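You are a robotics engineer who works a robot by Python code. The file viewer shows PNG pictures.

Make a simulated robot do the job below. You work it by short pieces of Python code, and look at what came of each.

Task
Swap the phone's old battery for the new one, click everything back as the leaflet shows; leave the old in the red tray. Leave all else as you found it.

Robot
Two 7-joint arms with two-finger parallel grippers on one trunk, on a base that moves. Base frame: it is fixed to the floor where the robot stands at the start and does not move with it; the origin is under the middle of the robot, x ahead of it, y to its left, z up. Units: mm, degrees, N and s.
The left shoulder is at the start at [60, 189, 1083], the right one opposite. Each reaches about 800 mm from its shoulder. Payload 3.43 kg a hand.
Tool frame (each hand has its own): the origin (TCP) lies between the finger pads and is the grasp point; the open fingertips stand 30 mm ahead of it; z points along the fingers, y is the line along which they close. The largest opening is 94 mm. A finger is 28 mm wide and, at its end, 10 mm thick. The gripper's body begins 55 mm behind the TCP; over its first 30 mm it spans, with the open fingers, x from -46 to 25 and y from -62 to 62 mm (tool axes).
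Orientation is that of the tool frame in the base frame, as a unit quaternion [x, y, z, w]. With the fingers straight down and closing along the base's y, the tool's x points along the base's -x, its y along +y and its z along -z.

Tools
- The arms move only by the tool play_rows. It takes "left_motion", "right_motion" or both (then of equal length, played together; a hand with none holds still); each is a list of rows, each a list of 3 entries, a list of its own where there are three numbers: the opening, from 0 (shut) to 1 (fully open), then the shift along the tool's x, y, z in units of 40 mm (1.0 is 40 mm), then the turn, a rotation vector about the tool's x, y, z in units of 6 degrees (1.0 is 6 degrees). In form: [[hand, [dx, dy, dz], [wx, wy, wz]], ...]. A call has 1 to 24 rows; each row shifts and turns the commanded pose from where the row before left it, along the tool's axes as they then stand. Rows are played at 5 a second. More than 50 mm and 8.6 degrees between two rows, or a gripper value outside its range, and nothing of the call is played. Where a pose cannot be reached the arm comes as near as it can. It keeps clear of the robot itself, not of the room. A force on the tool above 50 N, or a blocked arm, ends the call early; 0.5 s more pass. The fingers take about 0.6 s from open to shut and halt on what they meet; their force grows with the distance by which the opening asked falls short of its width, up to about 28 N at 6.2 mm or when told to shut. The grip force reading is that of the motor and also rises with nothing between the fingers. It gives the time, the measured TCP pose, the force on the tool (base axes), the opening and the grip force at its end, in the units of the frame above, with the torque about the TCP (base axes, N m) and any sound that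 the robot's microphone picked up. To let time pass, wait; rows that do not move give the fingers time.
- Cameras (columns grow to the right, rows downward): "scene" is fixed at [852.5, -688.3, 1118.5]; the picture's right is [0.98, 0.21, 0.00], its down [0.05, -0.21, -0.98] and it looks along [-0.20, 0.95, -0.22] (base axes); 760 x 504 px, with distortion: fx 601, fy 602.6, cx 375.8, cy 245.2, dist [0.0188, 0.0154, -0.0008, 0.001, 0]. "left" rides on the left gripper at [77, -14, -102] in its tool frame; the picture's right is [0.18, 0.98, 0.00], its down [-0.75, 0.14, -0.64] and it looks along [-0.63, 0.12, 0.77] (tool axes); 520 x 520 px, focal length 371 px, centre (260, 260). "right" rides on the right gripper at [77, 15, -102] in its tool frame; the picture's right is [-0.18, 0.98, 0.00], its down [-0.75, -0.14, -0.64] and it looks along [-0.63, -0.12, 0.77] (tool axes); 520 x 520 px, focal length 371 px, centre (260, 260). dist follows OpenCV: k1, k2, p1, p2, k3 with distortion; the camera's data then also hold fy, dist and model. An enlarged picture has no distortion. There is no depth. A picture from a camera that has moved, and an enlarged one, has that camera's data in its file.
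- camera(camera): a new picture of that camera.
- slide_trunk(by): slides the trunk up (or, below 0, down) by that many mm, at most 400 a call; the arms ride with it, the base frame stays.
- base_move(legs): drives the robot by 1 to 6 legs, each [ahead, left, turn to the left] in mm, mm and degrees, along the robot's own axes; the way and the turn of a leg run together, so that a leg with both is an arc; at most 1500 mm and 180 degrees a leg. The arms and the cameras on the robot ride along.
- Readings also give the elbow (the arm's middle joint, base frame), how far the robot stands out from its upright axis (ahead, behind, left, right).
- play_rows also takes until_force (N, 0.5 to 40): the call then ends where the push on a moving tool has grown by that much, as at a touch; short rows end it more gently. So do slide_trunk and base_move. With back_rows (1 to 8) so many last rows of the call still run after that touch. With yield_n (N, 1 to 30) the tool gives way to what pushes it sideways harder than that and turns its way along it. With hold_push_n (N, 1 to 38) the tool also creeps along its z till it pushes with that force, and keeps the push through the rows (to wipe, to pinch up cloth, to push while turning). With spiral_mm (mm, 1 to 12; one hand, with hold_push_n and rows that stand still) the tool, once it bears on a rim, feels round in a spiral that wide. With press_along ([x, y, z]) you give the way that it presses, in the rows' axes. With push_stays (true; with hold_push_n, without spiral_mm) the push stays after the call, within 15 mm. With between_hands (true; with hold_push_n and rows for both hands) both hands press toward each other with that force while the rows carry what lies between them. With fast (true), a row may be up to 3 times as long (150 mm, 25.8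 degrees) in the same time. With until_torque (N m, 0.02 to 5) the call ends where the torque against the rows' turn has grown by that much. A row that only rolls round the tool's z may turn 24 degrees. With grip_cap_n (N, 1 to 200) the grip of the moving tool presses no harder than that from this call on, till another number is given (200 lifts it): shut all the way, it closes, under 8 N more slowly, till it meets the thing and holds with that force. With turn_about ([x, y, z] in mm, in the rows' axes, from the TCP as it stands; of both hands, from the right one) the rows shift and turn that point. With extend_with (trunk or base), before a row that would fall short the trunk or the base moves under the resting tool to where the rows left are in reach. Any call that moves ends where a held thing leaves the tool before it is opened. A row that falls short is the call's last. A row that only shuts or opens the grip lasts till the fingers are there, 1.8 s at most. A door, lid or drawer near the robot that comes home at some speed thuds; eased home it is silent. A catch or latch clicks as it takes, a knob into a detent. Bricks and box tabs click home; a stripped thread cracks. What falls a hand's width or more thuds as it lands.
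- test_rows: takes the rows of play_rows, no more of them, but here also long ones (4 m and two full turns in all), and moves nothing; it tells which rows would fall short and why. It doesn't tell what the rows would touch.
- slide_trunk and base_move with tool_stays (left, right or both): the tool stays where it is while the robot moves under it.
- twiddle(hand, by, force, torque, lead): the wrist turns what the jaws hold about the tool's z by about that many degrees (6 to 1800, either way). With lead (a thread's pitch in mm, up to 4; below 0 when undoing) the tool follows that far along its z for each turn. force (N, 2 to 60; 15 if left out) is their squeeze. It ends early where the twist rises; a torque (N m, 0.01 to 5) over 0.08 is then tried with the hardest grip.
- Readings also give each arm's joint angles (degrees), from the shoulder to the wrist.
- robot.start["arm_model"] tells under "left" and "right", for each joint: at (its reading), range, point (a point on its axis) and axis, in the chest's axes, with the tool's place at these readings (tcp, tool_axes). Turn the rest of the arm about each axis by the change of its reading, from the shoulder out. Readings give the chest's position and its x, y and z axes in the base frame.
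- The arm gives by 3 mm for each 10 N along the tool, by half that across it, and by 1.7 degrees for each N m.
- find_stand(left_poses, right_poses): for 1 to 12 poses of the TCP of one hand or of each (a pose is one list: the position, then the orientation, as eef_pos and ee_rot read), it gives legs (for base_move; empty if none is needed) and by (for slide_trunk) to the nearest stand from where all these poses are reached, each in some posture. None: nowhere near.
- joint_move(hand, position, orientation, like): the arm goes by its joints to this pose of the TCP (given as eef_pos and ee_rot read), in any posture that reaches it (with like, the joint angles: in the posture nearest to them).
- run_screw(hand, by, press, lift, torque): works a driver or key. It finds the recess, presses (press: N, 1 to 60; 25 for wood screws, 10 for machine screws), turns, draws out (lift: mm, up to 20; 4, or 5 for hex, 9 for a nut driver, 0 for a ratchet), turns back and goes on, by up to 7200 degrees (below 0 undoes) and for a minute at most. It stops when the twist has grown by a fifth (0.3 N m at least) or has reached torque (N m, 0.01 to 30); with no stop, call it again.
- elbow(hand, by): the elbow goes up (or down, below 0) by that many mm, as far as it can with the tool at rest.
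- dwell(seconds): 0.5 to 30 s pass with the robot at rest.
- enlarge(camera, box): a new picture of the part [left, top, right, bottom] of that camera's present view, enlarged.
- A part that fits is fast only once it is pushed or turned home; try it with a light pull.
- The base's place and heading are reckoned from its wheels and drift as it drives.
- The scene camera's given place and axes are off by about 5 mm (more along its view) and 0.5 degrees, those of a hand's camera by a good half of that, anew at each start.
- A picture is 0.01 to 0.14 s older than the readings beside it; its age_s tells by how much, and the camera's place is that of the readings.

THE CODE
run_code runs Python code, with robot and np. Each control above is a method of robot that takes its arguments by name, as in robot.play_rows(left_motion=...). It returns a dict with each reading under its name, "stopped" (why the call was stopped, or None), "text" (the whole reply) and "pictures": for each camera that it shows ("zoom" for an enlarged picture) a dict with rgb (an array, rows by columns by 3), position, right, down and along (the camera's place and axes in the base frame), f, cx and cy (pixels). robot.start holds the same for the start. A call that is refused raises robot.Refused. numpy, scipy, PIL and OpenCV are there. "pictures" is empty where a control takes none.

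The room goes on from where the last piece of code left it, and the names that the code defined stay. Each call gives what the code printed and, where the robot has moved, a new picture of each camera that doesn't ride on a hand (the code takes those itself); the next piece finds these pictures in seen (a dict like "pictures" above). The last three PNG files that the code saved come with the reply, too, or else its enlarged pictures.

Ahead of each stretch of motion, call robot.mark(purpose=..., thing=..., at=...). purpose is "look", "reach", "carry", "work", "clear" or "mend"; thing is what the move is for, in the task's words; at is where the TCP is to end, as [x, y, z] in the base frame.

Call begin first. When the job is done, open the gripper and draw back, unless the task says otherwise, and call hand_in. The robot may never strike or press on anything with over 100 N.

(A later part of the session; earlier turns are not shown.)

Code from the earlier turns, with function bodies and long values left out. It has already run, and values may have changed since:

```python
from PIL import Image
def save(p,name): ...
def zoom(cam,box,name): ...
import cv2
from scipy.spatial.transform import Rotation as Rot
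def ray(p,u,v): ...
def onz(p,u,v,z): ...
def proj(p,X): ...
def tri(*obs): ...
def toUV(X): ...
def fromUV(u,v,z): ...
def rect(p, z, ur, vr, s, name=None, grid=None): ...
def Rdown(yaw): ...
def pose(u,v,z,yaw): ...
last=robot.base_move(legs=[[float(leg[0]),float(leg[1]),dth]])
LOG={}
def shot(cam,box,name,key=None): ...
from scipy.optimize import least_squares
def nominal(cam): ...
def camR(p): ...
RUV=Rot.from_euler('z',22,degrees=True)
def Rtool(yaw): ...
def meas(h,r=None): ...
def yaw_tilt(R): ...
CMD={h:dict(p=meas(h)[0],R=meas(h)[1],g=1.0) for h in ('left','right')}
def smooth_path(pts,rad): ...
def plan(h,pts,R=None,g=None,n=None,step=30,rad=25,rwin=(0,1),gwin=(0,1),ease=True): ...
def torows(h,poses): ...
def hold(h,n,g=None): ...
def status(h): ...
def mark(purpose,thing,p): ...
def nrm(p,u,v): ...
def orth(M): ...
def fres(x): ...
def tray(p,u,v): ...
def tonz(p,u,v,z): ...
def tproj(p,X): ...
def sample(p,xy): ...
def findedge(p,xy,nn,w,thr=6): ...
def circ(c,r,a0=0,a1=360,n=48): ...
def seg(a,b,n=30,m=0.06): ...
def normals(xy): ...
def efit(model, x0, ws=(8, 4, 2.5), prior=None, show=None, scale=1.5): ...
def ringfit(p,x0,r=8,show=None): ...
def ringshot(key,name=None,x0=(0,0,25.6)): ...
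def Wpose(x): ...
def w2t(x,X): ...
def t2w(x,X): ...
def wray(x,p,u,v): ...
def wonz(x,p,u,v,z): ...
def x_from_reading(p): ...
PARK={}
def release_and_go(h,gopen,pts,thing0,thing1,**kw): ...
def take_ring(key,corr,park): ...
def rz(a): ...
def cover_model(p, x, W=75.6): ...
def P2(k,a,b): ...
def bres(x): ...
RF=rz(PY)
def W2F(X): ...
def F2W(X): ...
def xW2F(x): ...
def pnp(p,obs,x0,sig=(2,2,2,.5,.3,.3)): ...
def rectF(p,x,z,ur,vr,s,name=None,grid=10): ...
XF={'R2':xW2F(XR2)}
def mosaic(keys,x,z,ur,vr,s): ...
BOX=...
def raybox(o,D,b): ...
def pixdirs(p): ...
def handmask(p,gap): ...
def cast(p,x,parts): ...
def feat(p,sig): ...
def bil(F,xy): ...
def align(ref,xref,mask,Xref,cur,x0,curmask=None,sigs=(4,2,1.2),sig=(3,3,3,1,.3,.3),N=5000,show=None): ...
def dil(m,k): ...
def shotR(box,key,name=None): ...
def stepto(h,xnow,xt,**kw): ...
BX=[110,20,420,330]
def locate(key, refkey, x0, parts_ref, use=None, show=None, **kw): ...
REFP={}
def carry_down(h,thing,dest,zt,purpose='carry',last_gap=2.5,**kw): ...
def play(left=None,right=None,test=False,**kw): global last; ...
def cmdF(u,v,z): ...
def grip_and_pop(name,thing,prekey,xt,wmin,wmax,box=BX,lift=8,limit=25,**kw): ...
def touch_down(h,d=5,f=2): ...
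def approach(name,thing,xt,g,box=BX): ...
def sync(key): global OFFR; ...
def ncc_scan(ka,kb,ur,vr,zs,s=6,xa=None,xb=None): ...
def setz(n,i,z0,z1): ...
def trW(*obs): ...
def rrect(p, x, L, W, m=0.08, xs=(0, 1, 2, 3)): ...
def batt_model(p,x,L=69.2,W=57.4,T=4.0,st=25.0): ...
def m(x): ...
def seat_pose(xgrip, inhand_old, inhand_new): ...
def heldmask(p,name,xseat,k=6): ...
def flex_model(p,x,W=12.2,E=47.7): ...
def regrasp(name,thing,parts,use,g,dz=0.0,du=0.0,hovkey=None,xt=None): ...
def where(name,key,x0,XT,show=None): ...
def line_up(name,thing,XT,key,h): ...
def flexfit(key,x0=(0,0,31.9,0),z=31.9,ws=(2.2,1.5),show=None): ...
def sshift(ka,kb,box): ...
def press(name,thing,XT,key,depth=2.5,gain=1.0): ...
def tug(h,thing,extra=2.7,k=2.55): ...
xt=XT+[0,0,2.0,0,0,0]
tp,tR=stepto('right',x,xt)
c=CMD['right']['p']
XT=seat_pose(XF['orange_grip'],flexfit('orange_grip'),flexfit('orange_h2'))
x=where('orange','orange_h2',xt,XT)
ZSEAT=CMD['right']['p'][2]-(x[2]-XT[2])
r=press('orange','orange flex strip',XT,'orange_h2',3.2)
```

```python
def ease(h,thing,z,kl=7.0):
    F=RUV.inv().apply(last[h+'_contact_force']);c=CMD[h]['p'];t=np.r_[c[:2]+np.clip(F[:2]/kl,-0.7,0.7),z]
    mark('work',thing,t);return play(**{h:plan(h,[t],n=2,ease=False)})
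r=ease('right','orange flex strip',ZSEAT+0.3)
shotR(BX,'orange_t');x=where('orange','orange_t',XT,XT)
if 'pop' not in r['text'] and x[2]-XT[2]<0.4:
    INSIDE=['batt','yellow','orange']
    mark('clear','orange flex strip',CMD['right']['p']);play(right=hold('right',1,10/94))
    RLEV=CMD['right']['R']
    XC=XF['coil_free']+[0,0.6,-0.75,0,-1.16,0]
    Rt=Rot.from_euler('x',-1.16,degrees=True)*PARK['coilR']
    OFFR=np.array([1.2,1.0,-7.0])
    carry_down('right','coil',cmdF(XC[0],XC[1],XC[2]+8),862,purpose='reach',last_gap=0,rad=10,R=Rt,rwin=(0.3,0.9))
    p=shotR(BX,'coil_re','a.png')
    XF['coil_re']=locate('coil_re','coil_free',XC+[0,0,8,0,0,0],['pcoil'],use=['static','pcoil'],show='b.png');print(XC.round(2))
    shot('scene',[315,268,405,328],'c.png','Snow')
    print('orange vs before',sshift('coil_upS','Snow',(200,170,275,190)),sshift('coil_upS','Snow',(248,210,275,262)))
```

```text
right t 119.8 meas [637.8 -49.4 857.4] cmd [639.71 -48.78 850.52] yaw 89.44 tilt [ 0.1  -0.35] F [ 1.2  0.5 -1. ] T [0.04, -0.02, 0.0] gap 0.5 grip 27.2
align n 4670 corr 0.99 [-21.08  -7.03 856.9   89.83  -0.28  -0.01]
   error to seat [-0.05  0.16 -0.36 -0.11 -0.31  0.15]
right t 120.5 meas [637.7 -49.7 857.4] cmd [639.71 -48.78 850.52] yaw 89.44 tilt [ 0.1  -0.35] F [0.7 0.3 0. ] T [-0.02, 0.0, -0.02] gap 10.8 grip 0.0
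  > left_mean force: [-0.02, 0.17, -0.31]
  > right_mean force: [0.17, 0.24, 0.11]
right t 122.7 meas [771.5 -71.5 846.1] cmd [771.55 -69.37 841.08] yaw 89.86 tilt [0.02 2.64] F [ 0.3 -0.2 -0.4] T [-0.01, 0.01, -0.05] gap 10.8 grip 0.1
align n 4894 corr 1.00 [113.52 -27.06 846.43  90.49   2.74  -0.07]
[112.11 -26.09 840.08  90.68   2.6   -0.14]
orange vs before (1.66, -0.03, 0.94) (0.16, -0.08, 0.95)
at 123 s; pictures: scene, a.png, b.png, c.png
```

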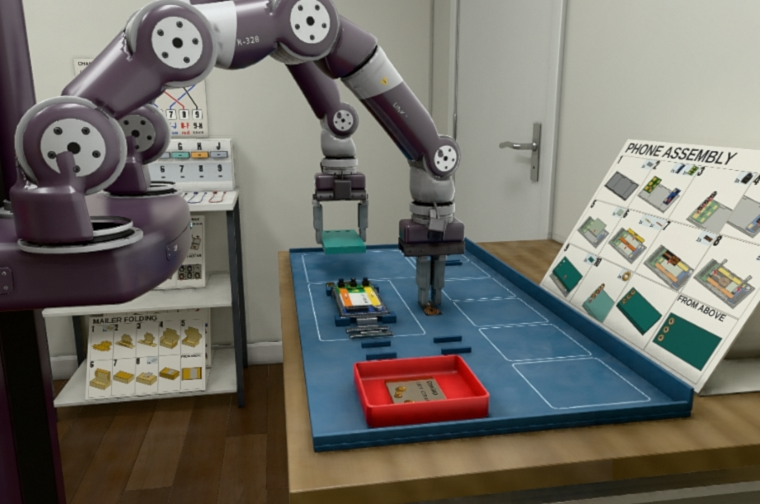

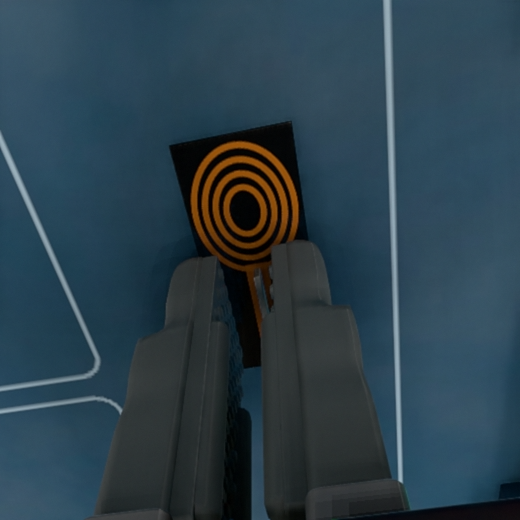

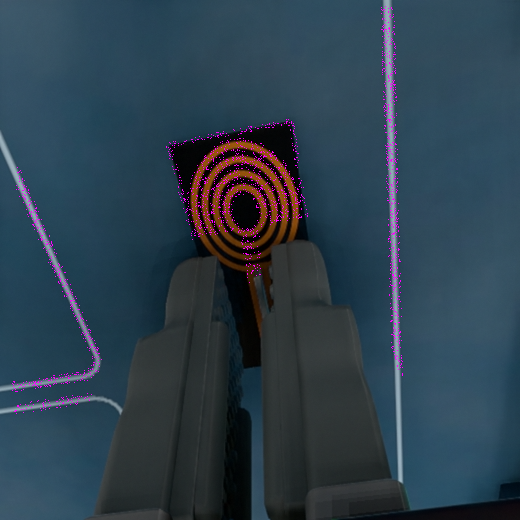

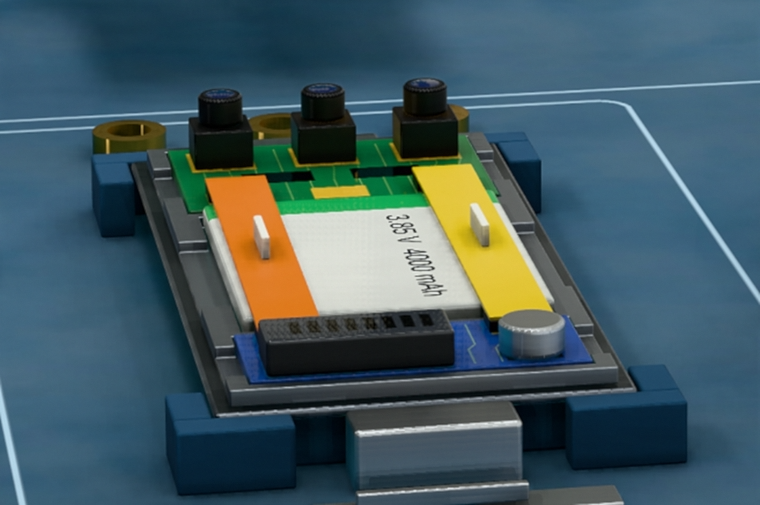

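```python
print('orange vs before',sshift('B2_upS','Snow',(200,172,235,190)),sshift('B2_upS','Snow',(245,295,322,318)))
regrasp('coil','coil',['pcoil'],['static','pcoil'],9/94,xt=XC)
XT=locate('coil_re3','coil_grip',XF['coil_grip'],REFP['coil'],use=['coil'],sig=(3,3,3,1,.15,.15));print('grip was',XF['coil_grip'].round(2))
OFFR=np.array([1.6,0.9,-7.0])
dR=Rot.from_matrix(RF@Wpose(np.r_[XT[:4],XF['coil_grip'][4:]])@Wpose(XF['coil_re3']).T@RF.T)
carry_down('right','coil',cmdF(XT[0],XT[1],XT[2]+4.5),862,last_gap=0,rad=10,R=dR*CMD['right']['R'],rwin=(0.2,0.7))
shotR(BX,'coil_h','a.png');XT=locate('coil_h','coil_grip',XT,REFP['coil'],use=['coil'],sig=(3,3,3,1,.15,.15));where('coil','coil_h',XT+[0,0,5,0,0,0],XT,show='b.png')
shot('scene',[315,268,405,328],'c.png');
```

```text
orange vs before (1.37, -0.05, 0.83) (0.23, -0.01, 0.7)
right t 123.7 meas [769.3 -70.4 842. ] cmd [770.15 -68.4  835.53] yaw 89.86 tilt [0.12 2.7 ] F [-0.5  0.   0. ] T [0.0, 0.03, 0.0] gap 10.8 grip 0.1
align n 4888 corr 1.00 [112.91 -26.59 841.1   90.48   2.75  -0.09]
want [112.11 -26.09 840.08  90.68   2.74  -0.07]
right t 124.4 meas [769.1 -69.4 841.2] cmd [769.35 -67.89 834.51] yaw 90.53 tilt [0.01 2.64] F [ 0.  -0.2  0.4] T [-0.03, 0.0, -0.01] gap 0.4 grip 27.0
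align n 4721 corr 1.00 [111.94 -25.72 840.43  91.     2.71  -0.01]
align n 5000 corr 0.99 [  0.42  18.   857.56  89.56  -0.15   0.45]
grip was [ -0.02  17.07 857.03  90.35  -0.2   -0.07]
right t 126.5 meas [659.1 -25.3 861.1] cmd [660.61 -24.5  855.06] yaw 88.94 tilt [ 0.29 -0.22] F [-0.1 -0.2 -0.5] T [-0.01, 0.0, 0.01] gap 0.4 grip 26.7
align n 5000 corr 0.99 [  0.45  17.97 857.6   89.65  -0.07   0.58]
align n 4617 corr 0.96 [ -0.26  18.04 861.26  89.33  -0.19  -0.32]
   error to seat [-0.71  0.07  3.66 -0.31 -0.12 -0.9 ]
at 126 s; pictures: scene, a.png, b.png, c.png
```

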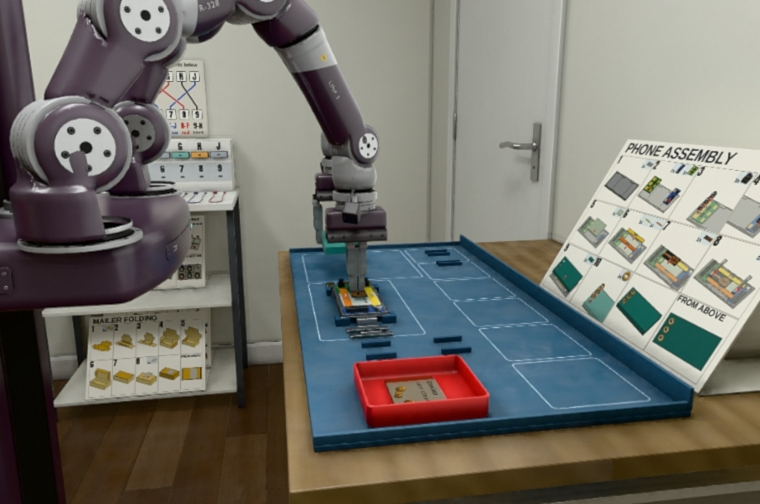

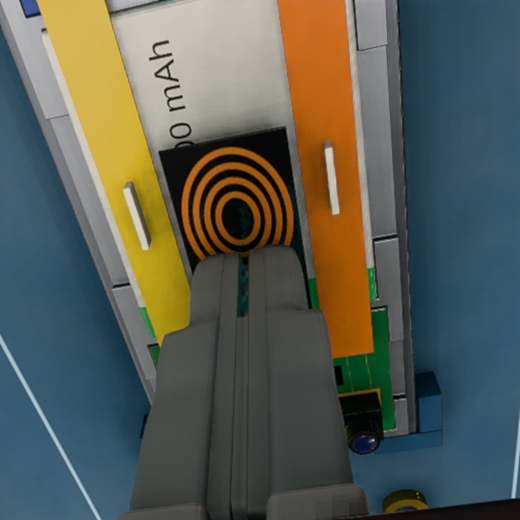

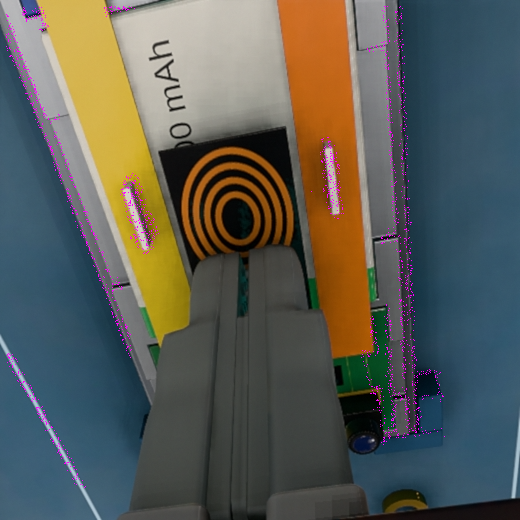

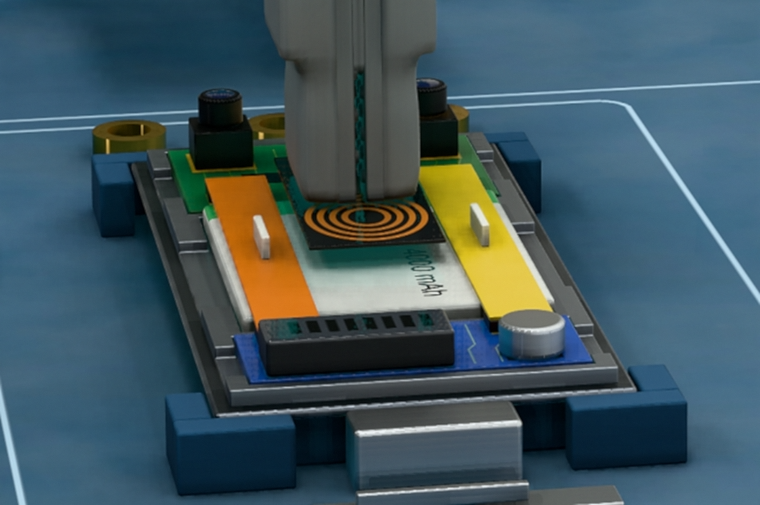

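```python
def retilt(XT,t,pt=(0,0,31)):
    x=XT.copy();x[4:]=t;x[:3]=XT[:3]+Wpose(XT)@np.array(pt,float)-Wpose(x)@np.array(pt,float);return x
x=XF['coil_h'];XT=retilt(XT,x[4:]);print(XT.round(2))
ZSEAT=CMD['right']['p'][2]-(x[2]-XT[2])
r=press('coil','coil',XT,'coil_h',3.0)
```

```text
[ -0.04  18.03 857.6   89.65  -0.19  -0.32]
right t 127.4 meas [659.2 -25.4 856.9] cmd [660.83 -24.51 848.4 ] yaw 89.03 tilt [ 0.22 -0.13] F [0.3 0.1 7.4] T [0.0, -0.01, 0.0] gap 0.4 grip 26.6
  > heard: snap
align n 4593 corr 0.95 [ -0.05  18.04 857.43  89.33  -0.01  -0.28]
   error to seat [-0.01  0.01 -0.17 -0.32  0.18  0.03]
at 127 s; pictures: scene, b.png, c.png
```

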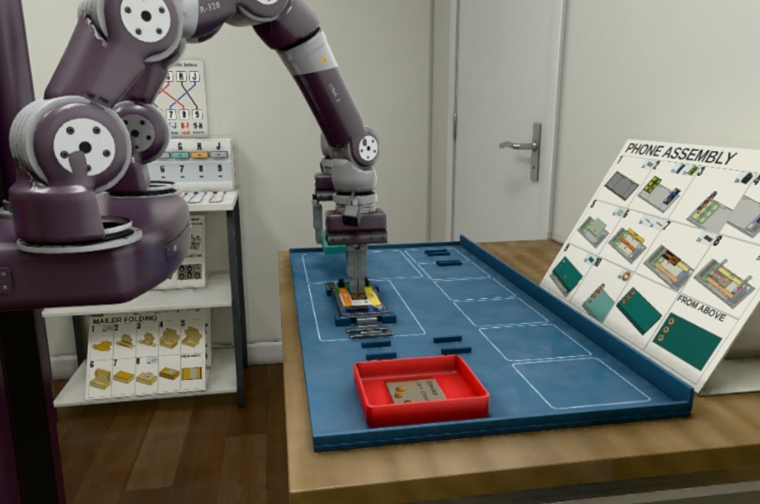

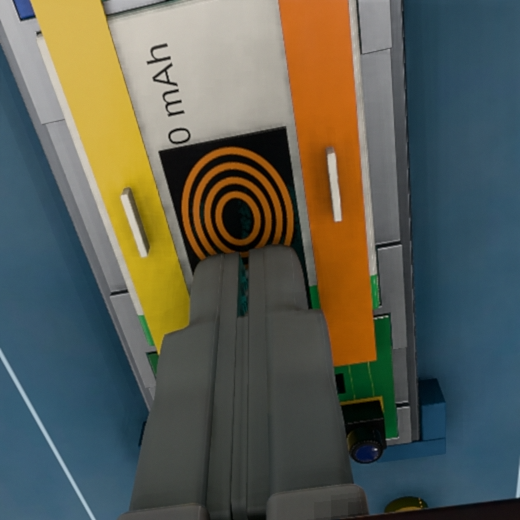

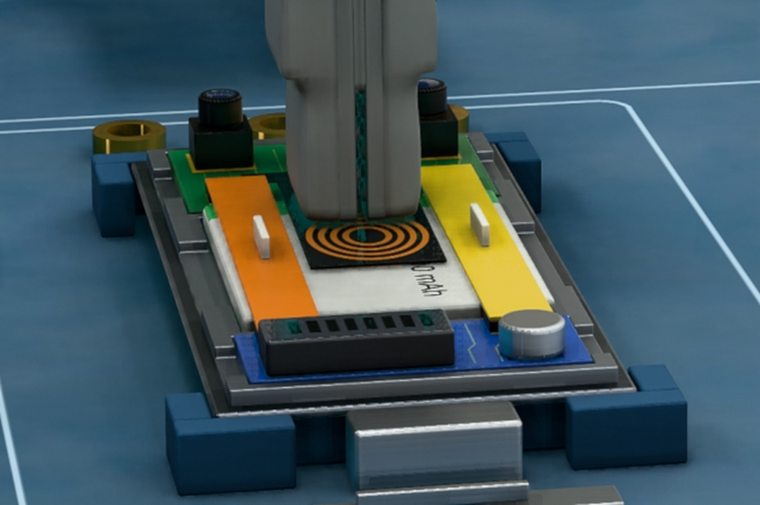

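```python
r=ease('right','coil',ZSEAT+0.3)
shotR(BX,'coil_t');x=where('coil','coil_t',XT,XT)
if 'pop' not in r['text'] and x[2]-XT[2]<0.4:
    INSIDE=['batt','yellow','orange','coil']
    mark('clear','coil',CMD['right']['p']);play(right=hold('right',1,10/94))
    xf=XF['B2_free'];OFFR=np.array([2.0,1.0,-6.5])
    carry_down('right','upper bracket',cmdF(xf[0],xf[1],xf[2]+9),862,purpose='reach',last_gap=0,rad=10,g=70/94,gwin=(0.15,0.6),R=Rot.from_euler('z',0.6,degrees=True)*CMD['right']['R'])
    p=shotR(BX,'B2_re','a.png')
    BOX['newb']=[(-30,29,-225,-154,815,819.5)]
    XF['B2_re']=locate('B2_re','B2_free',xf+[0,0,9,0,0,0],['pB2','pB1','newb'],use=['static','pB2','pB1'],show='b.png');print(xf.round(2))
    shot('scene',[315,268,405,328],'c.png','Snow')
```

```text
right t 128.0 meas [659.2 -25.4 856.9] cmd [660.87 -24.5  851.7 ] yaw 89.03 tilt [ 0.13 -0.19] F [ 0.9 -0.1 -2.4] T [0.1, 0.02, -0.01] gap 0.4 grip 26.4
align n 4592 corr 0.96 [ -0.02  18.01 857.43  89.32   0.01  -0.22]
   error to seat [ 0.01 -0.02 -0.17 -0.32  0.2   0.1 ]
right t 128.8 meas [658.7 -25.1 858.2] cmd [660.87 -24.5  851.7 ] yaw 89.44 tilt [ 0.22 -0.13] F [ 0.   0.3 -0.1] T [-0.02, -0.01, 0.01] gap 8.9 grip 0.0
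  > left_mean force: [-0.21, 0.05, -0.42]
  > right_mean force: [0.53, 0.6, -2.4]
right t 131.0 meas [ 657.7 -153.9  848.6] cmd [ 659.55 -152.86  841.4 ] yaw 89.60 tilt [-0.03 -0.16] F [-0.3 -0.4 -0.2] T [-0.03, -0.01, -0.01] gap 69.8 grip 0.0
align n 4997 corr 0.96 [   0.25 -110.52  848.78   90.01    0.08   -0.04]
[  -0.03 -110.46  838.9    90.16   -0.09    0.08]
at 131 s; pictures: scene, a.png, b.png, c.png
```

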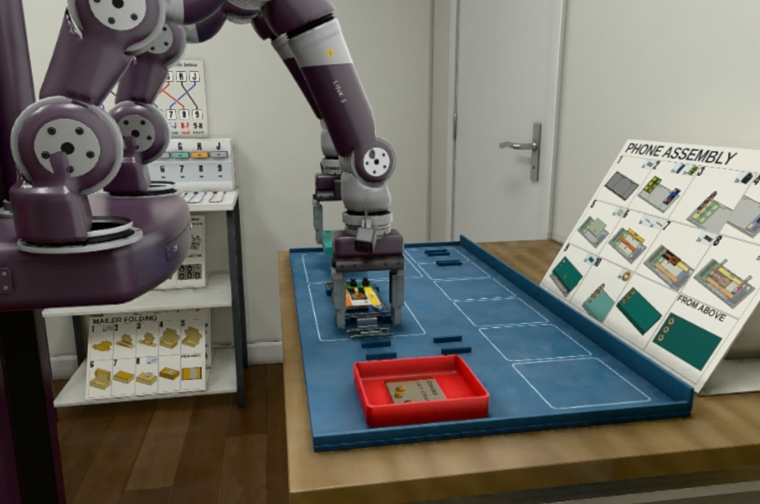

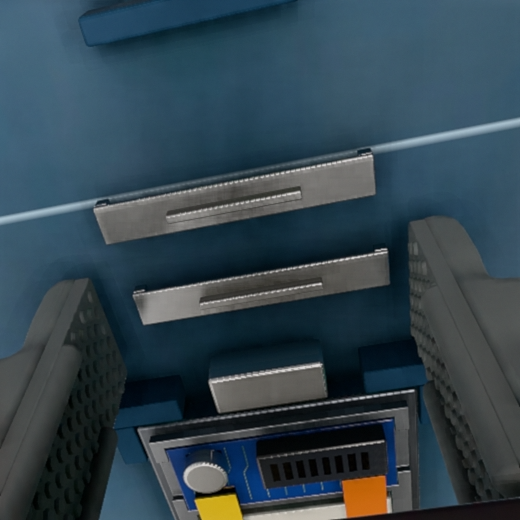

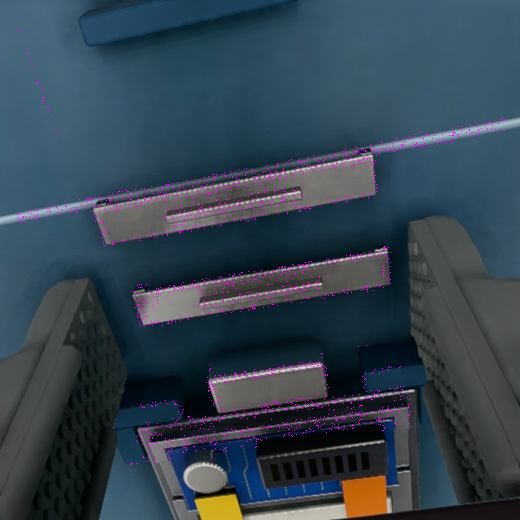

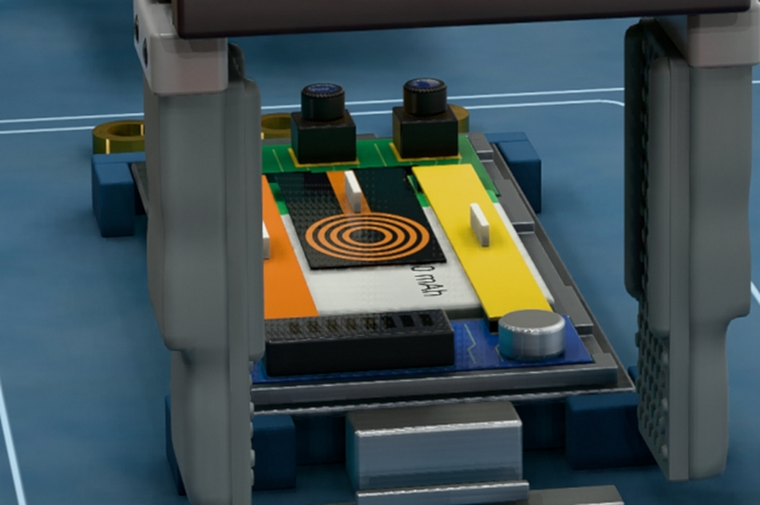

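```python
def br_model(p,x,L=61.4,W=8.7):
    R=rz(x[3]);f=lambda C:(p,C@R.T+x[:3])
    return [f(seg((-W/2,-L/2+4,0),(-W/2,L/2-4,0),60,0.01))]
def partpose(name,key,x0):
    ref=LOG[name+'_grip'];Xr,lab=cast(ref,XF[name+'_grip'],[name]);m=(lab==1)&(Xr[...,2]>827.7)&(np.abs(Xr[...,0])<28)
    m=cv2.erode(m.astype('uint8'),np.ones((7,7)))>0
    return align(ref,XF[name+'_grip'],m,Xr,LOG[key],x0,None,sig=(.3,3,.3,1,.02,.02),sigs=(2,1.2))
regrasp('B2','upper bracket',['pB2','pB1','newb'],['static','pB2','pB1'],67/94,du=-0.5,dz=0.1)
print('seated',XF['B2_grip'].round(2));XT=partpose('B2','B2_re3',XF['B2_grip']);partpose('B2','B2_up',XF['B2_grip']);partpose('B2','B2_park',XF['B2_grip'])
def cmpcrop(keys,box,s=3,name='c.png'):
    l,t,r_,b=box;Image.fromarray(np.vstack([cv2.resize(LOG[k]['rgb'][t:b,l:r_],None,fx=s,fy=s,interpolation=cv2.INTER_CUBIC) for k in keys])).save(name)
cmpcrop(['B2_grip','B2_re3'],(100,255,420,360))
```

```text
right t 132.1 meas [ 655.4 -154.   840.2] cmd [ 658.77 -152.79  832.43] yaw 90.02 tilt [ 0.13 -0.19] F [-0.  -0.3 -1. ] T [0.03, -0.04, -0.02] gap 67.0 grip 0.0
align n 4850 corr 0.97 [  -1.12 -111.93  839.78   90.59   -0.1    -0.09]
want [  -0.53 -110.46  839.     90.16    0.08   -0.04]
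right t 133.2 meas [ 656.  -152.8  839.1] cmd [ 659.36 -151.33  831.65] yaw 89.51 tilt [-0.13 -0.22] F [-0.3 -0.2  0.1] T [0.01, -0.01, -0.04] gap 61.3 grip 28.0
align n 4676 corr 0.97 [  -0.25 -109.43  839.19   90.06   -0.13    0.03]
seated [  0.06  36.54 854.2   90.06  -0.14   0.11]
align n 3482 corr 0.91 [ -0.72  36.59 852.79  89.7   -0.14  -1.55]
align n 3482 corr 0.93 [  0.12  36.07 854.13  90.05   1.14   0.11]
align n 3482 corr 0.94 [  0.05  36.7  853.84  89.99  -0.13   0.12]
at 133 s; pictures: scene, a.png, b.png, c.png
```

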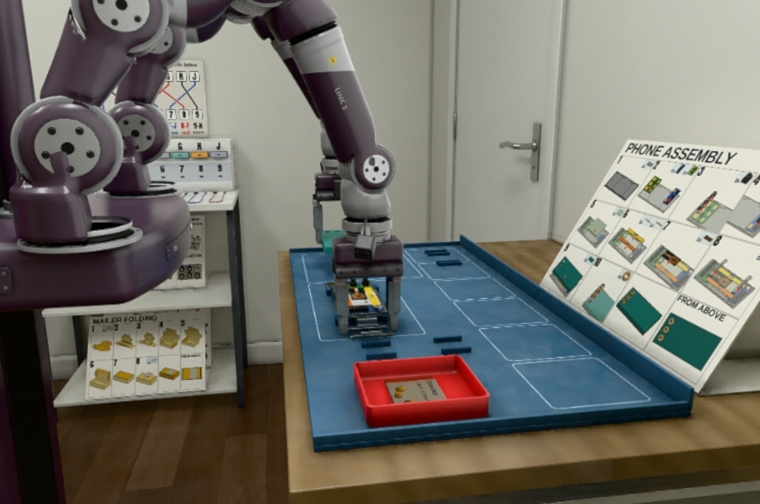

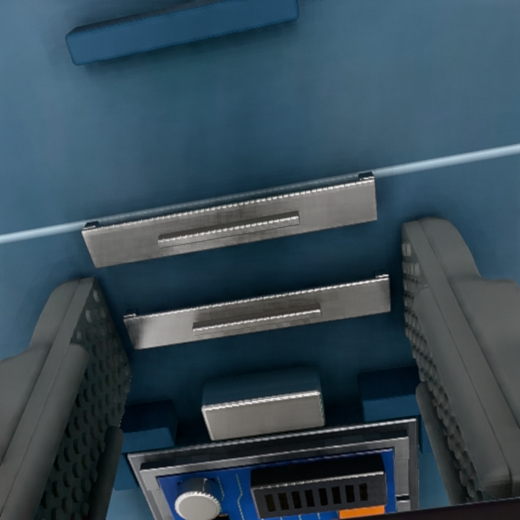

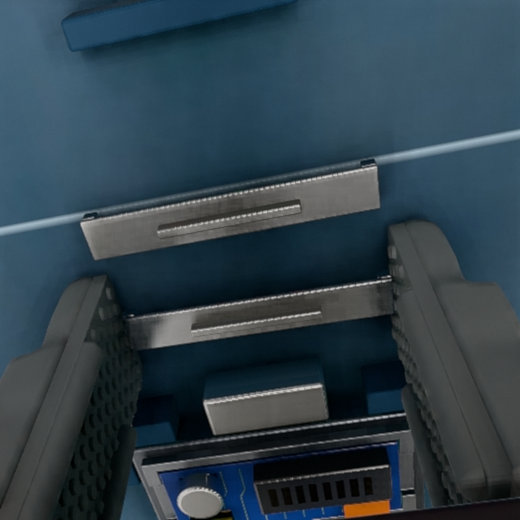

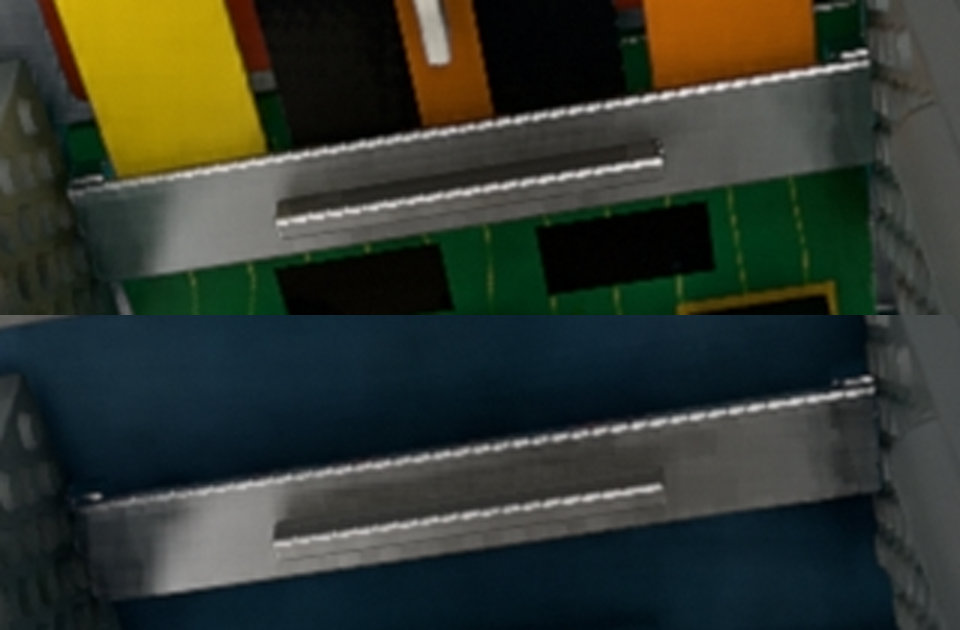

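```python
def partpose(name,key,x0,free=(1,3),dz=0):
    ref=LOG[name+'_grip'];cur=LOG[key];Xr,lab=cast(ref,XF[name+'_grip'],[name]);m=(lab==1)&(Xr[...,2]>827.7)&(np.abs(Xr[...,0])<26)
    m=cv2.erode(m.astype('uint8'),np.ones((3,3)))>0;ii,jj=np.nonzero(m);X=Xr[ii,jj];x=np.array(x0,float);x[2]+=dz;free=list(free)
    for sg in (2.5,1.3):
        T=feat(ref,sg)[ii,jj];Fc=feat(cur,sg)
        def f(d):
            y=x.copy();y[free]+=d;return (bil(Fc,tproj(cur,w2t(y,X)))-T).ravel()
        s=least_squares(f,np.zeros(len(free)),loss='cauchy',f_scale=0.5);x[free]+=s.x
    print(key,'part pose',x.round(2),'corr %.2f'%np.corrcoef(bil(Fc,tproj(cur,w2t(x,X))).ravel(),T.ravel())[0,1]);return x
g=XF['B2_grip'];partpose('B2','B2_up',g);partpose('B2','B2_park',g);XT=partpose('B2','B2_re3',g,dz=0.1);partpose('B2','B2_re3',g,free=(0,1,3),dz=0.1)
OFFR=np.array([2.0,0.8,-7.0])
dR=Rot.from_euler('z',XT[3]-XF['B2_re3'][3],degrees=True)
carry_down('right','upper bracket',cmdF(XT[0],XT[1],XT[2]+6),864,last_gap=0,rad=10,R=dR*CMD['right']['R'])
shotR(BX,'B2_h','a.png');XT=partpose('B2','B2_h',XT);where('B2','B2_h',XT+[0,0,6,0,0,0],XT,show='b.png')
shot('scene',[315,268,405,328],'c.png');
```

```text
B2_up part pose [  0.06  36.56 854.2   90.05  -0.14   0.11] corr 0.95
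B2_park part pose [  0.06  36.49 854.2   90.01  -0.14   0.11] corr 0.92
B2_re3 part pose [  0.06  35.68 854.3   90.74  -0.14   0.11] corr 0.89
B2_re3 part pose [ -0.18  35.68 854.3   90.7   -0.14   0.11] corr 0.90
right t 135.6 meas [658.9  -7.1 861.2] cmd [660.79  -6.92 853.3 ] yaw 90.02 tilt [-0.1  -0.06] F [-0.9  0.   0.3] T [-0.01, 0.0, 0.02] gap 61.3 grip 28.1
B2_h part pose [  0.06  35.75 854.3   90.75  -0.14   0.11] corr 0.93
align n 4906 corr 0.96 [ -0.79  36.14 860.65  90.52  -0.22   0.19]
   error to seat [-0.85  0.4   6.34 -0.23 -0.08  0.08]
at 136 s; pictures: scene, a.png, b.png, c.png
```

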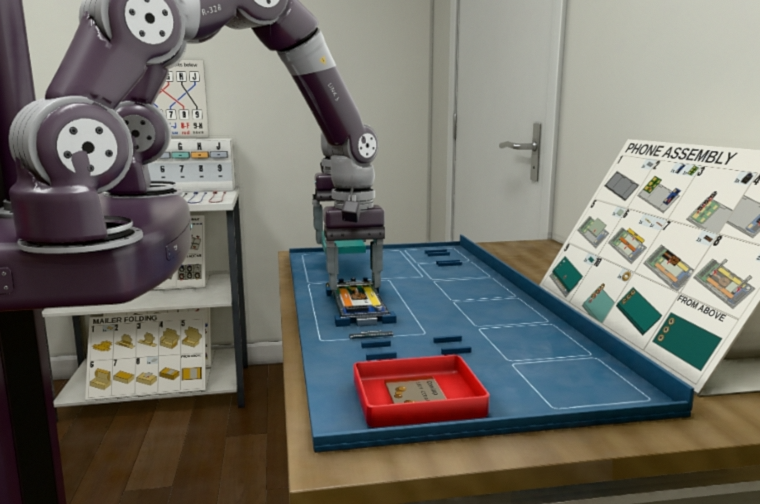

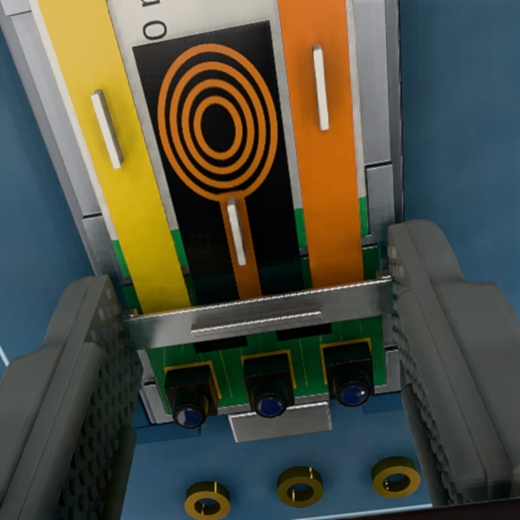

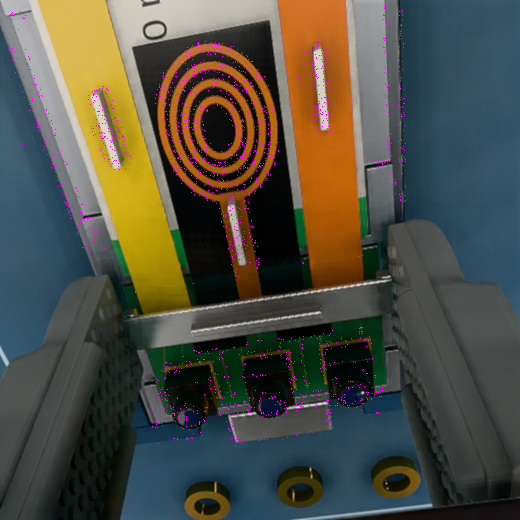

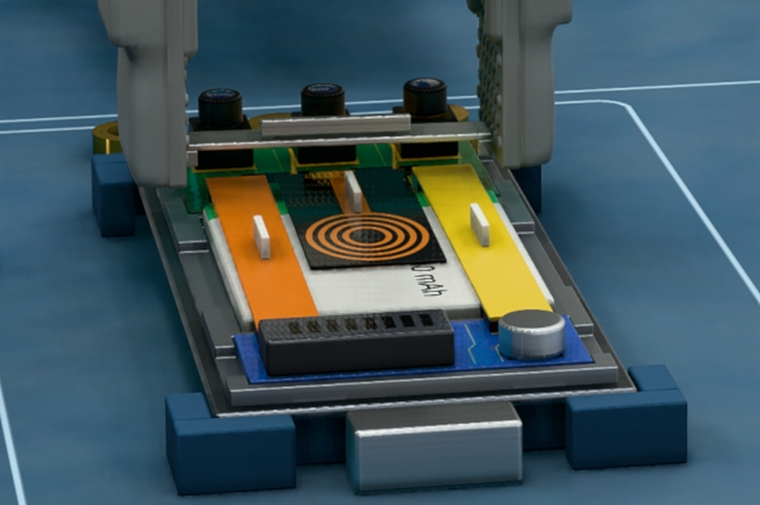

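```python
XT[0]=-0.05
x=line_up('B2','upper bracket',XT,'B2_h',3.0)
if np.abs((x-XT)[:2]).max()<0.9:
    ZSEAT=CMD['right']['p'][2]-(x[2]-XT[2])
    r=press('B2','upper bracket',XT,'B2_hb',3.2,gain=0.8)
```

```text
right t 136.3 meas [660.1  -8.7 856.4] cmd [661.53  -7.32 849.96] yaw 90.43 tilt [-0.13 -0.22] F [ 0.3  0.1 -0.6] T [-0.05, 0.01, -0.03] gap 61.3 grip 27.6
align n 4987 corr 0.96 [  0.45  35.25 856.4   91.05  -0.17   0.19]
   error to seat [ 0.5  -0.5   2.1   0.31 -0.03  0.08]
right t 137.2 meas [659.3  -7.8 853.5] cmd [661.13  -6.92 844.66] yaw 90.43 tilt [ 0. -0.] F [-1.5  1.8  5.4] T [0.04, 0.06, 0.01] gap 61.3 grip 27.9
  > heard: snap
align n 4965 corr 0.96 [  0.27  35.74 853.47  91.07   0.02   0.15]
   error to seat [ 0.32 -0.01 -0.83  0.32  0.16  0.04]
at 137 s; pictures: scene, a.png, b.png, c.png
```

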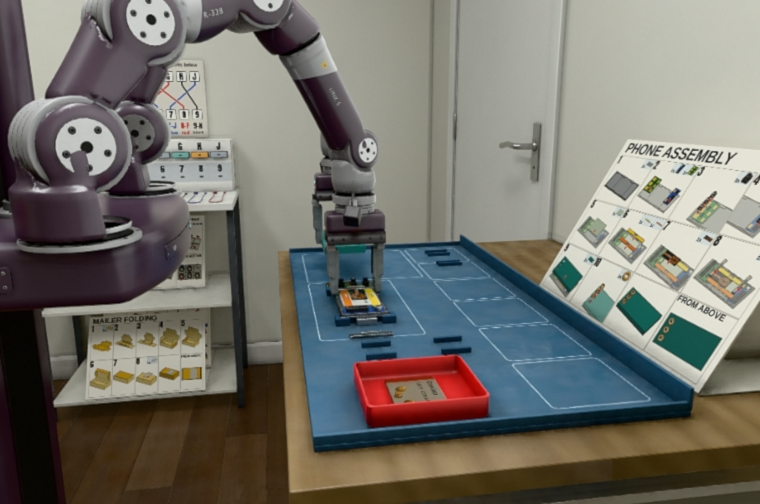

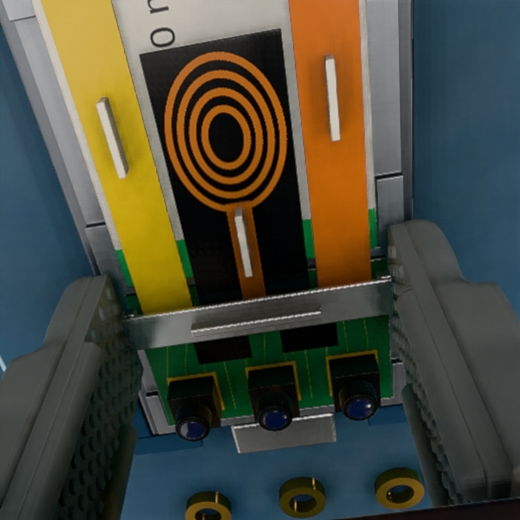

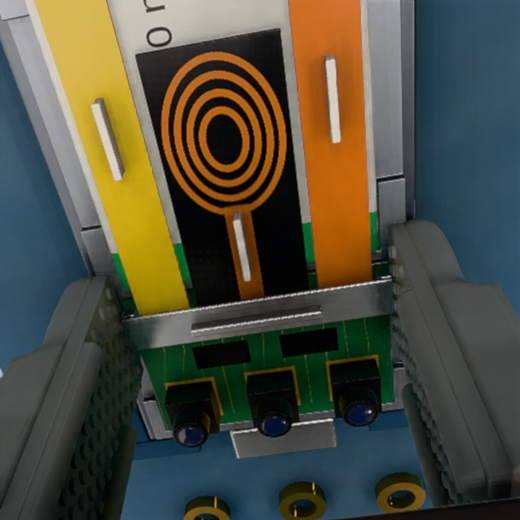

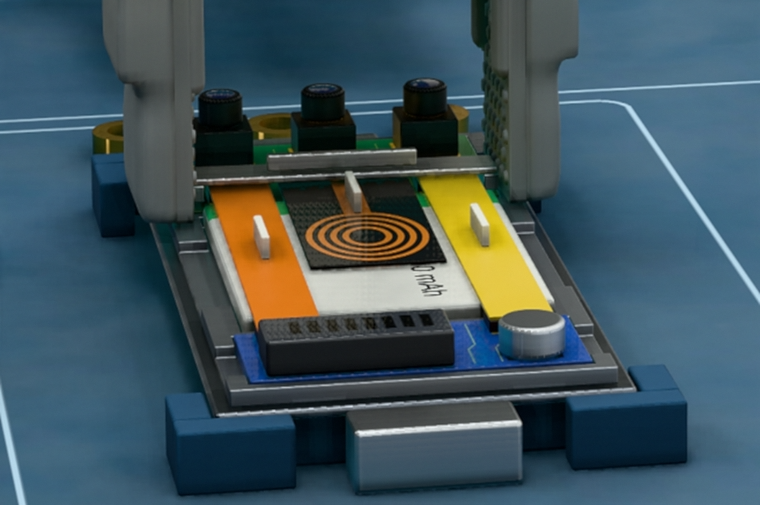

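```python
z_in=XF['B2_hbp'][2]
r=ease('right','upper bracket',ZSEAT-0.8+0.4)
shotR(BX,'B2_t');x=where('B2','B2_t',XT,XT)
if 'pop' not in r['text'] and x[2]-z_in<0.4:
    INSIDE=['batt','yellow','orange','coil','B2']
    mark('clear','upper bracket',CMD['right']['p']);play(right=hold('right',1,70/94))
    xf=XF['B1_free'];OFFR=np.array([2.0,1.0,-7.0])
    carry_down('right','lower bracket',cmdF(xf[0]-0.6,xf[1],xf[2]+8),863,purpose='reach',last_gap=0,rad=10,R=Rot.from_euler('z',-0.9,degrees=True)*CMD['right']['R'])
    p=shotR(BX,'B1_re','a.png')
    XF['B1_re']=locate('B1_re','B1_free',xf+[0,0,9,0,0,0],['pB1','newb'],use=['static','pB1'],show='b.png');print(xf.round(2))
    shot('scene',[315,268,405,328],'c.png','Snow')
```

```text
right t 137.7 meas [659.3  -7.8 853.5] cmd [660.91  -6.66 847.46] yaw 90.33 tilt [-0.13  0.19] F [-1.7  2.3  2.1] T [0.02, 0.02, 0.01] gap 61.3 grip 27.6
  > heard: pop
align n 4963 corr 0.96 [  0.26  35.75 853.42  90.85   0.1    0.16]
   error to seat [ 0.31  0.01 -0.88  0.1   0.24  0.05]
at 138 s; pictures: scene, 371_zoom.png
```

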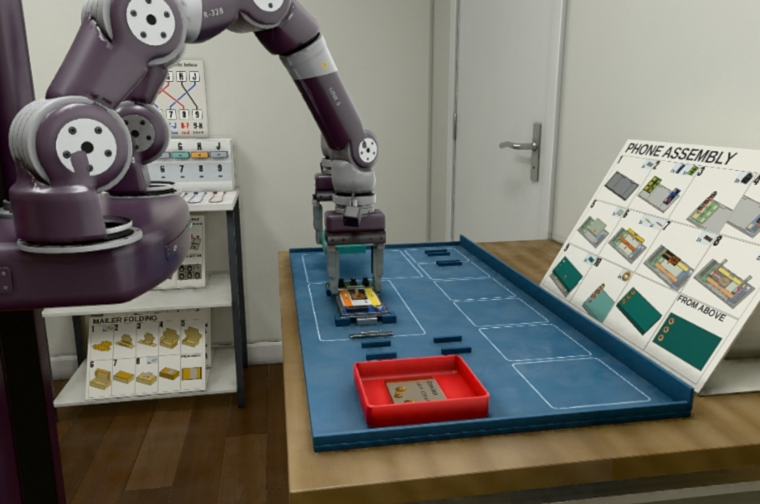

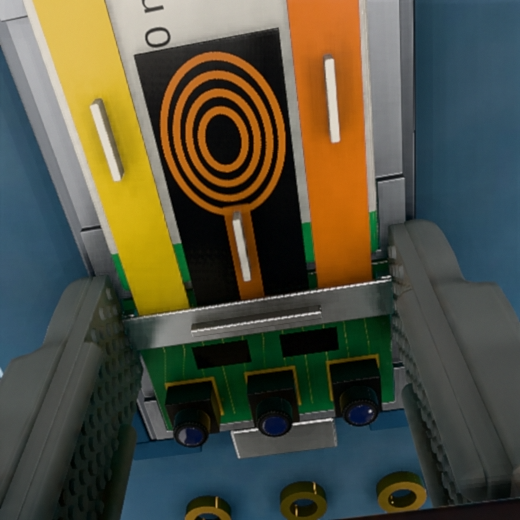

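```python
shot('scene',[315,268,405,328],None,'Snow')
for n,b in dict(ribL=(258,148,290,172),ribR=(398,143,425,168),barL=(196,166,240,190),barR=(440,156,490,182),coil=(305,210,445,270),coiltab=(338,168,368,214),ytab=(462,196,498,252),otab=(248,210,275,262),cam=(290,80,358,140)).items():
    print(n,sshift('B2_gripS','Snow',b))
cmpcrop(['B2_gripS','Snow'],(120,120,580,240),3,'a.png')
shotR([150,150,370,300],'B2_tz','b.png')
print(last['text'])
```

```text
ribL (1.13, -2.12, 0.92)
ribR (1.48, -0.5, 0.94)
barL (1.45, -3.08, 0.94)
barR (0.54, 0.21, 0.96)
coil (-0.47, -0.04, 0.92)
coiltab (0.15, -0.75, 0.93)
ytab (0.08, -0.05, 0.94)
otab (0.08, 0.01, 0.99)
cam (0.2, -0.13, 0.93)
t: 137.7
left_eef_pos: [541.2, 423.8, 894.1]
left_ee_rot: [0.562, 0.827, -0.002, -0.002]
left_contact_force: [-1.2, -0.7, -0.1]
left_ft_torque: [-0.01, 0.01, 0.0]
left_finger_gap: 75.6
left_gripper_force: 27.7
left_joint angles: [6.0, 15.8, 33.2, 99.6, -0.3, 31.4, -96.5]
left_elbow: [390.5, 341.3, 1315.2]
right_eef_pos: [614.2, 239.7, 853.5]
right_ee_rot: [0.831, -0.557, -0.002, 0.0]
right_contact_force: [-2.4, 1.5, 2.1]
right_ft_torque: [0.02, 0.02, 0.01]
right_finger_gap: 61.3
right_gripper_force: 27.6
right_joint angles: [-31.5, 31.6, 28.1, 87.4, 0.1, 32.7, -58.6]
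right_elbow: [510.4, 94.0, 1269.0]
right joints allow a turn about the tool's z of: [230.0, -110.0]
trunk travel left (down, up): [-655.0, 335.0]
robot x, y, heading: [245.4, 62.0, 22.2]
stands out: [468.0, 251.0, 332.0, 278.0]
chest position: [243.6, 57.6, 1083.2]
chest axes: [[0.9248, 0.3804, -0.0013], [-0.3804, 0.9248, -0.0013], [0.0007, 0.0017, 1.0]]
heard: pop
at 138 s; pictures: a.png, b.png
```

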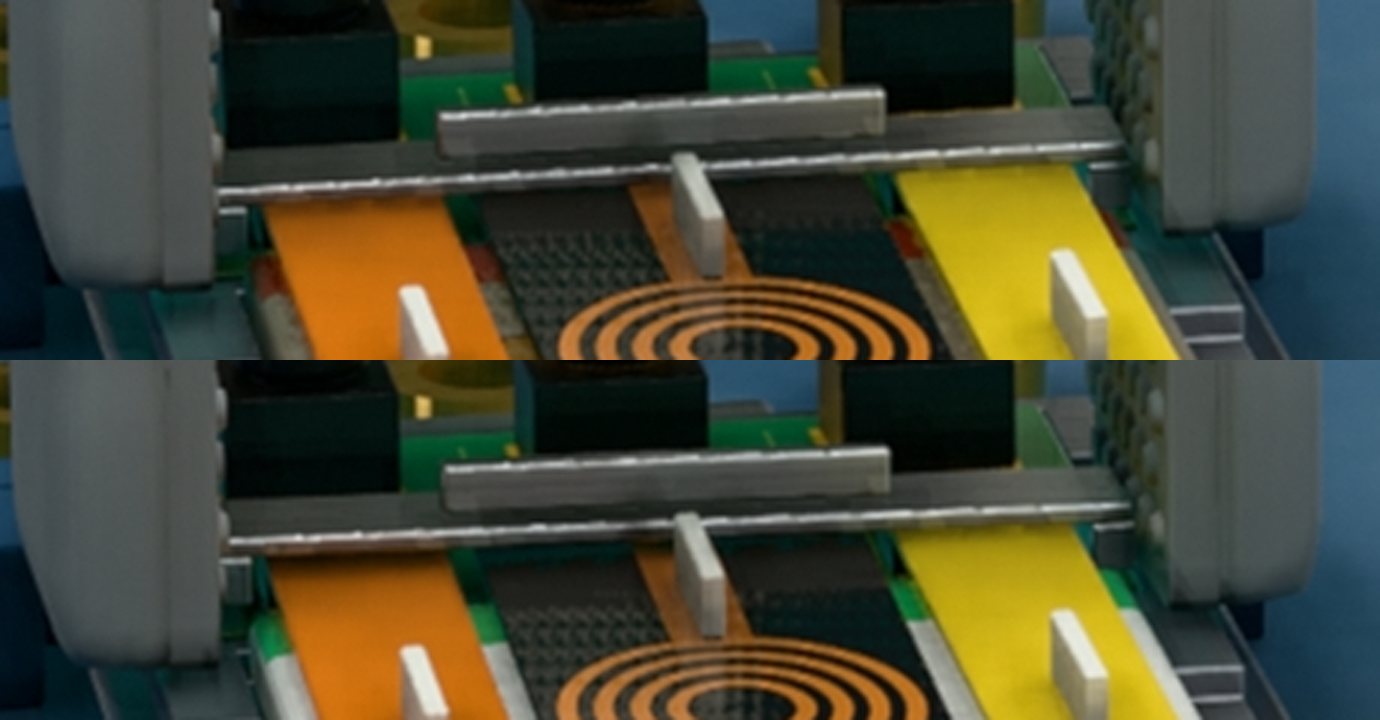

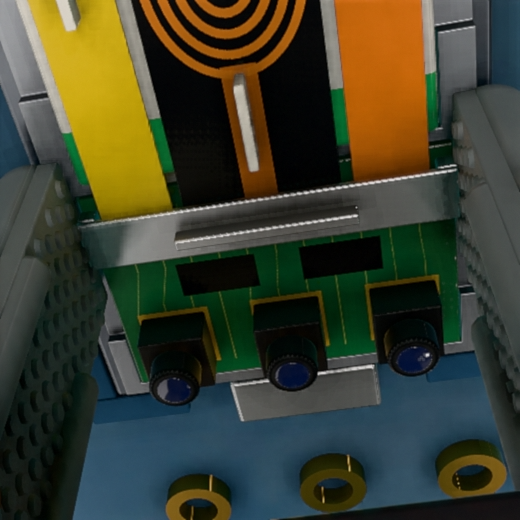

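```python
c=CMD['right']['p'];R=CMD['right']['R'];mark('mend','upper bracket',c+[0,0,2])
play(right=[(c+[-0.2,0.2,0.6],R,66/94),(c+[-0.2,0.2,2.0],R,66/94)])
shotR(BX,'B2_m','a.png');x=where('B2','B2_m',XT,XT)
shot('scene',[315,268,405,328],'c.png','Snow')
for n,b in dict(ribL=(258,148,290,172),ribR=(398,143,425,168),barL=(196,166,240,190),barR=(440,156,490,182)).items(): print(n,sshift('B2_gripS','Snow',b))
xp=partpose('B2','B2_m',x,free=(0,1,3));print('bracket off its seat by',(x-xp).round(2))
```

```text
right t 138.6 meas [659.7  -9.1 856. ] cmd [660.71  -6.46 849.46] yaw 90.02 tilt [ 0.48 -0.09] F [-0.5 -0.2  0.6] T [-0.01, 0.03, -0.01] gap 66.3 grip 0.1
align n 4990 corr 0.96 [  0.2   35.66 855.19  90.55  -0.12  -0.1 ]
   error to seat [ 0.25 -0.08  0.88 -0.19  0.01 -0.22]
ribL (1.25, -2.36, 0.83)
ribR (-3.77, 1.84, 0.51)
barL (0.8, 0.95, 0.76)
barR (-2.55, 0.51, 0.1)
B2_m part pose [ -0.35  34.61 855.19  79.96  -0.12  -0.1 ] corr 0.91
bracket off its seat by [ 0.55  1.05  0.   10.59  0.    0.  ]
at 139 s; pictures: scene, a.png, c.png
```

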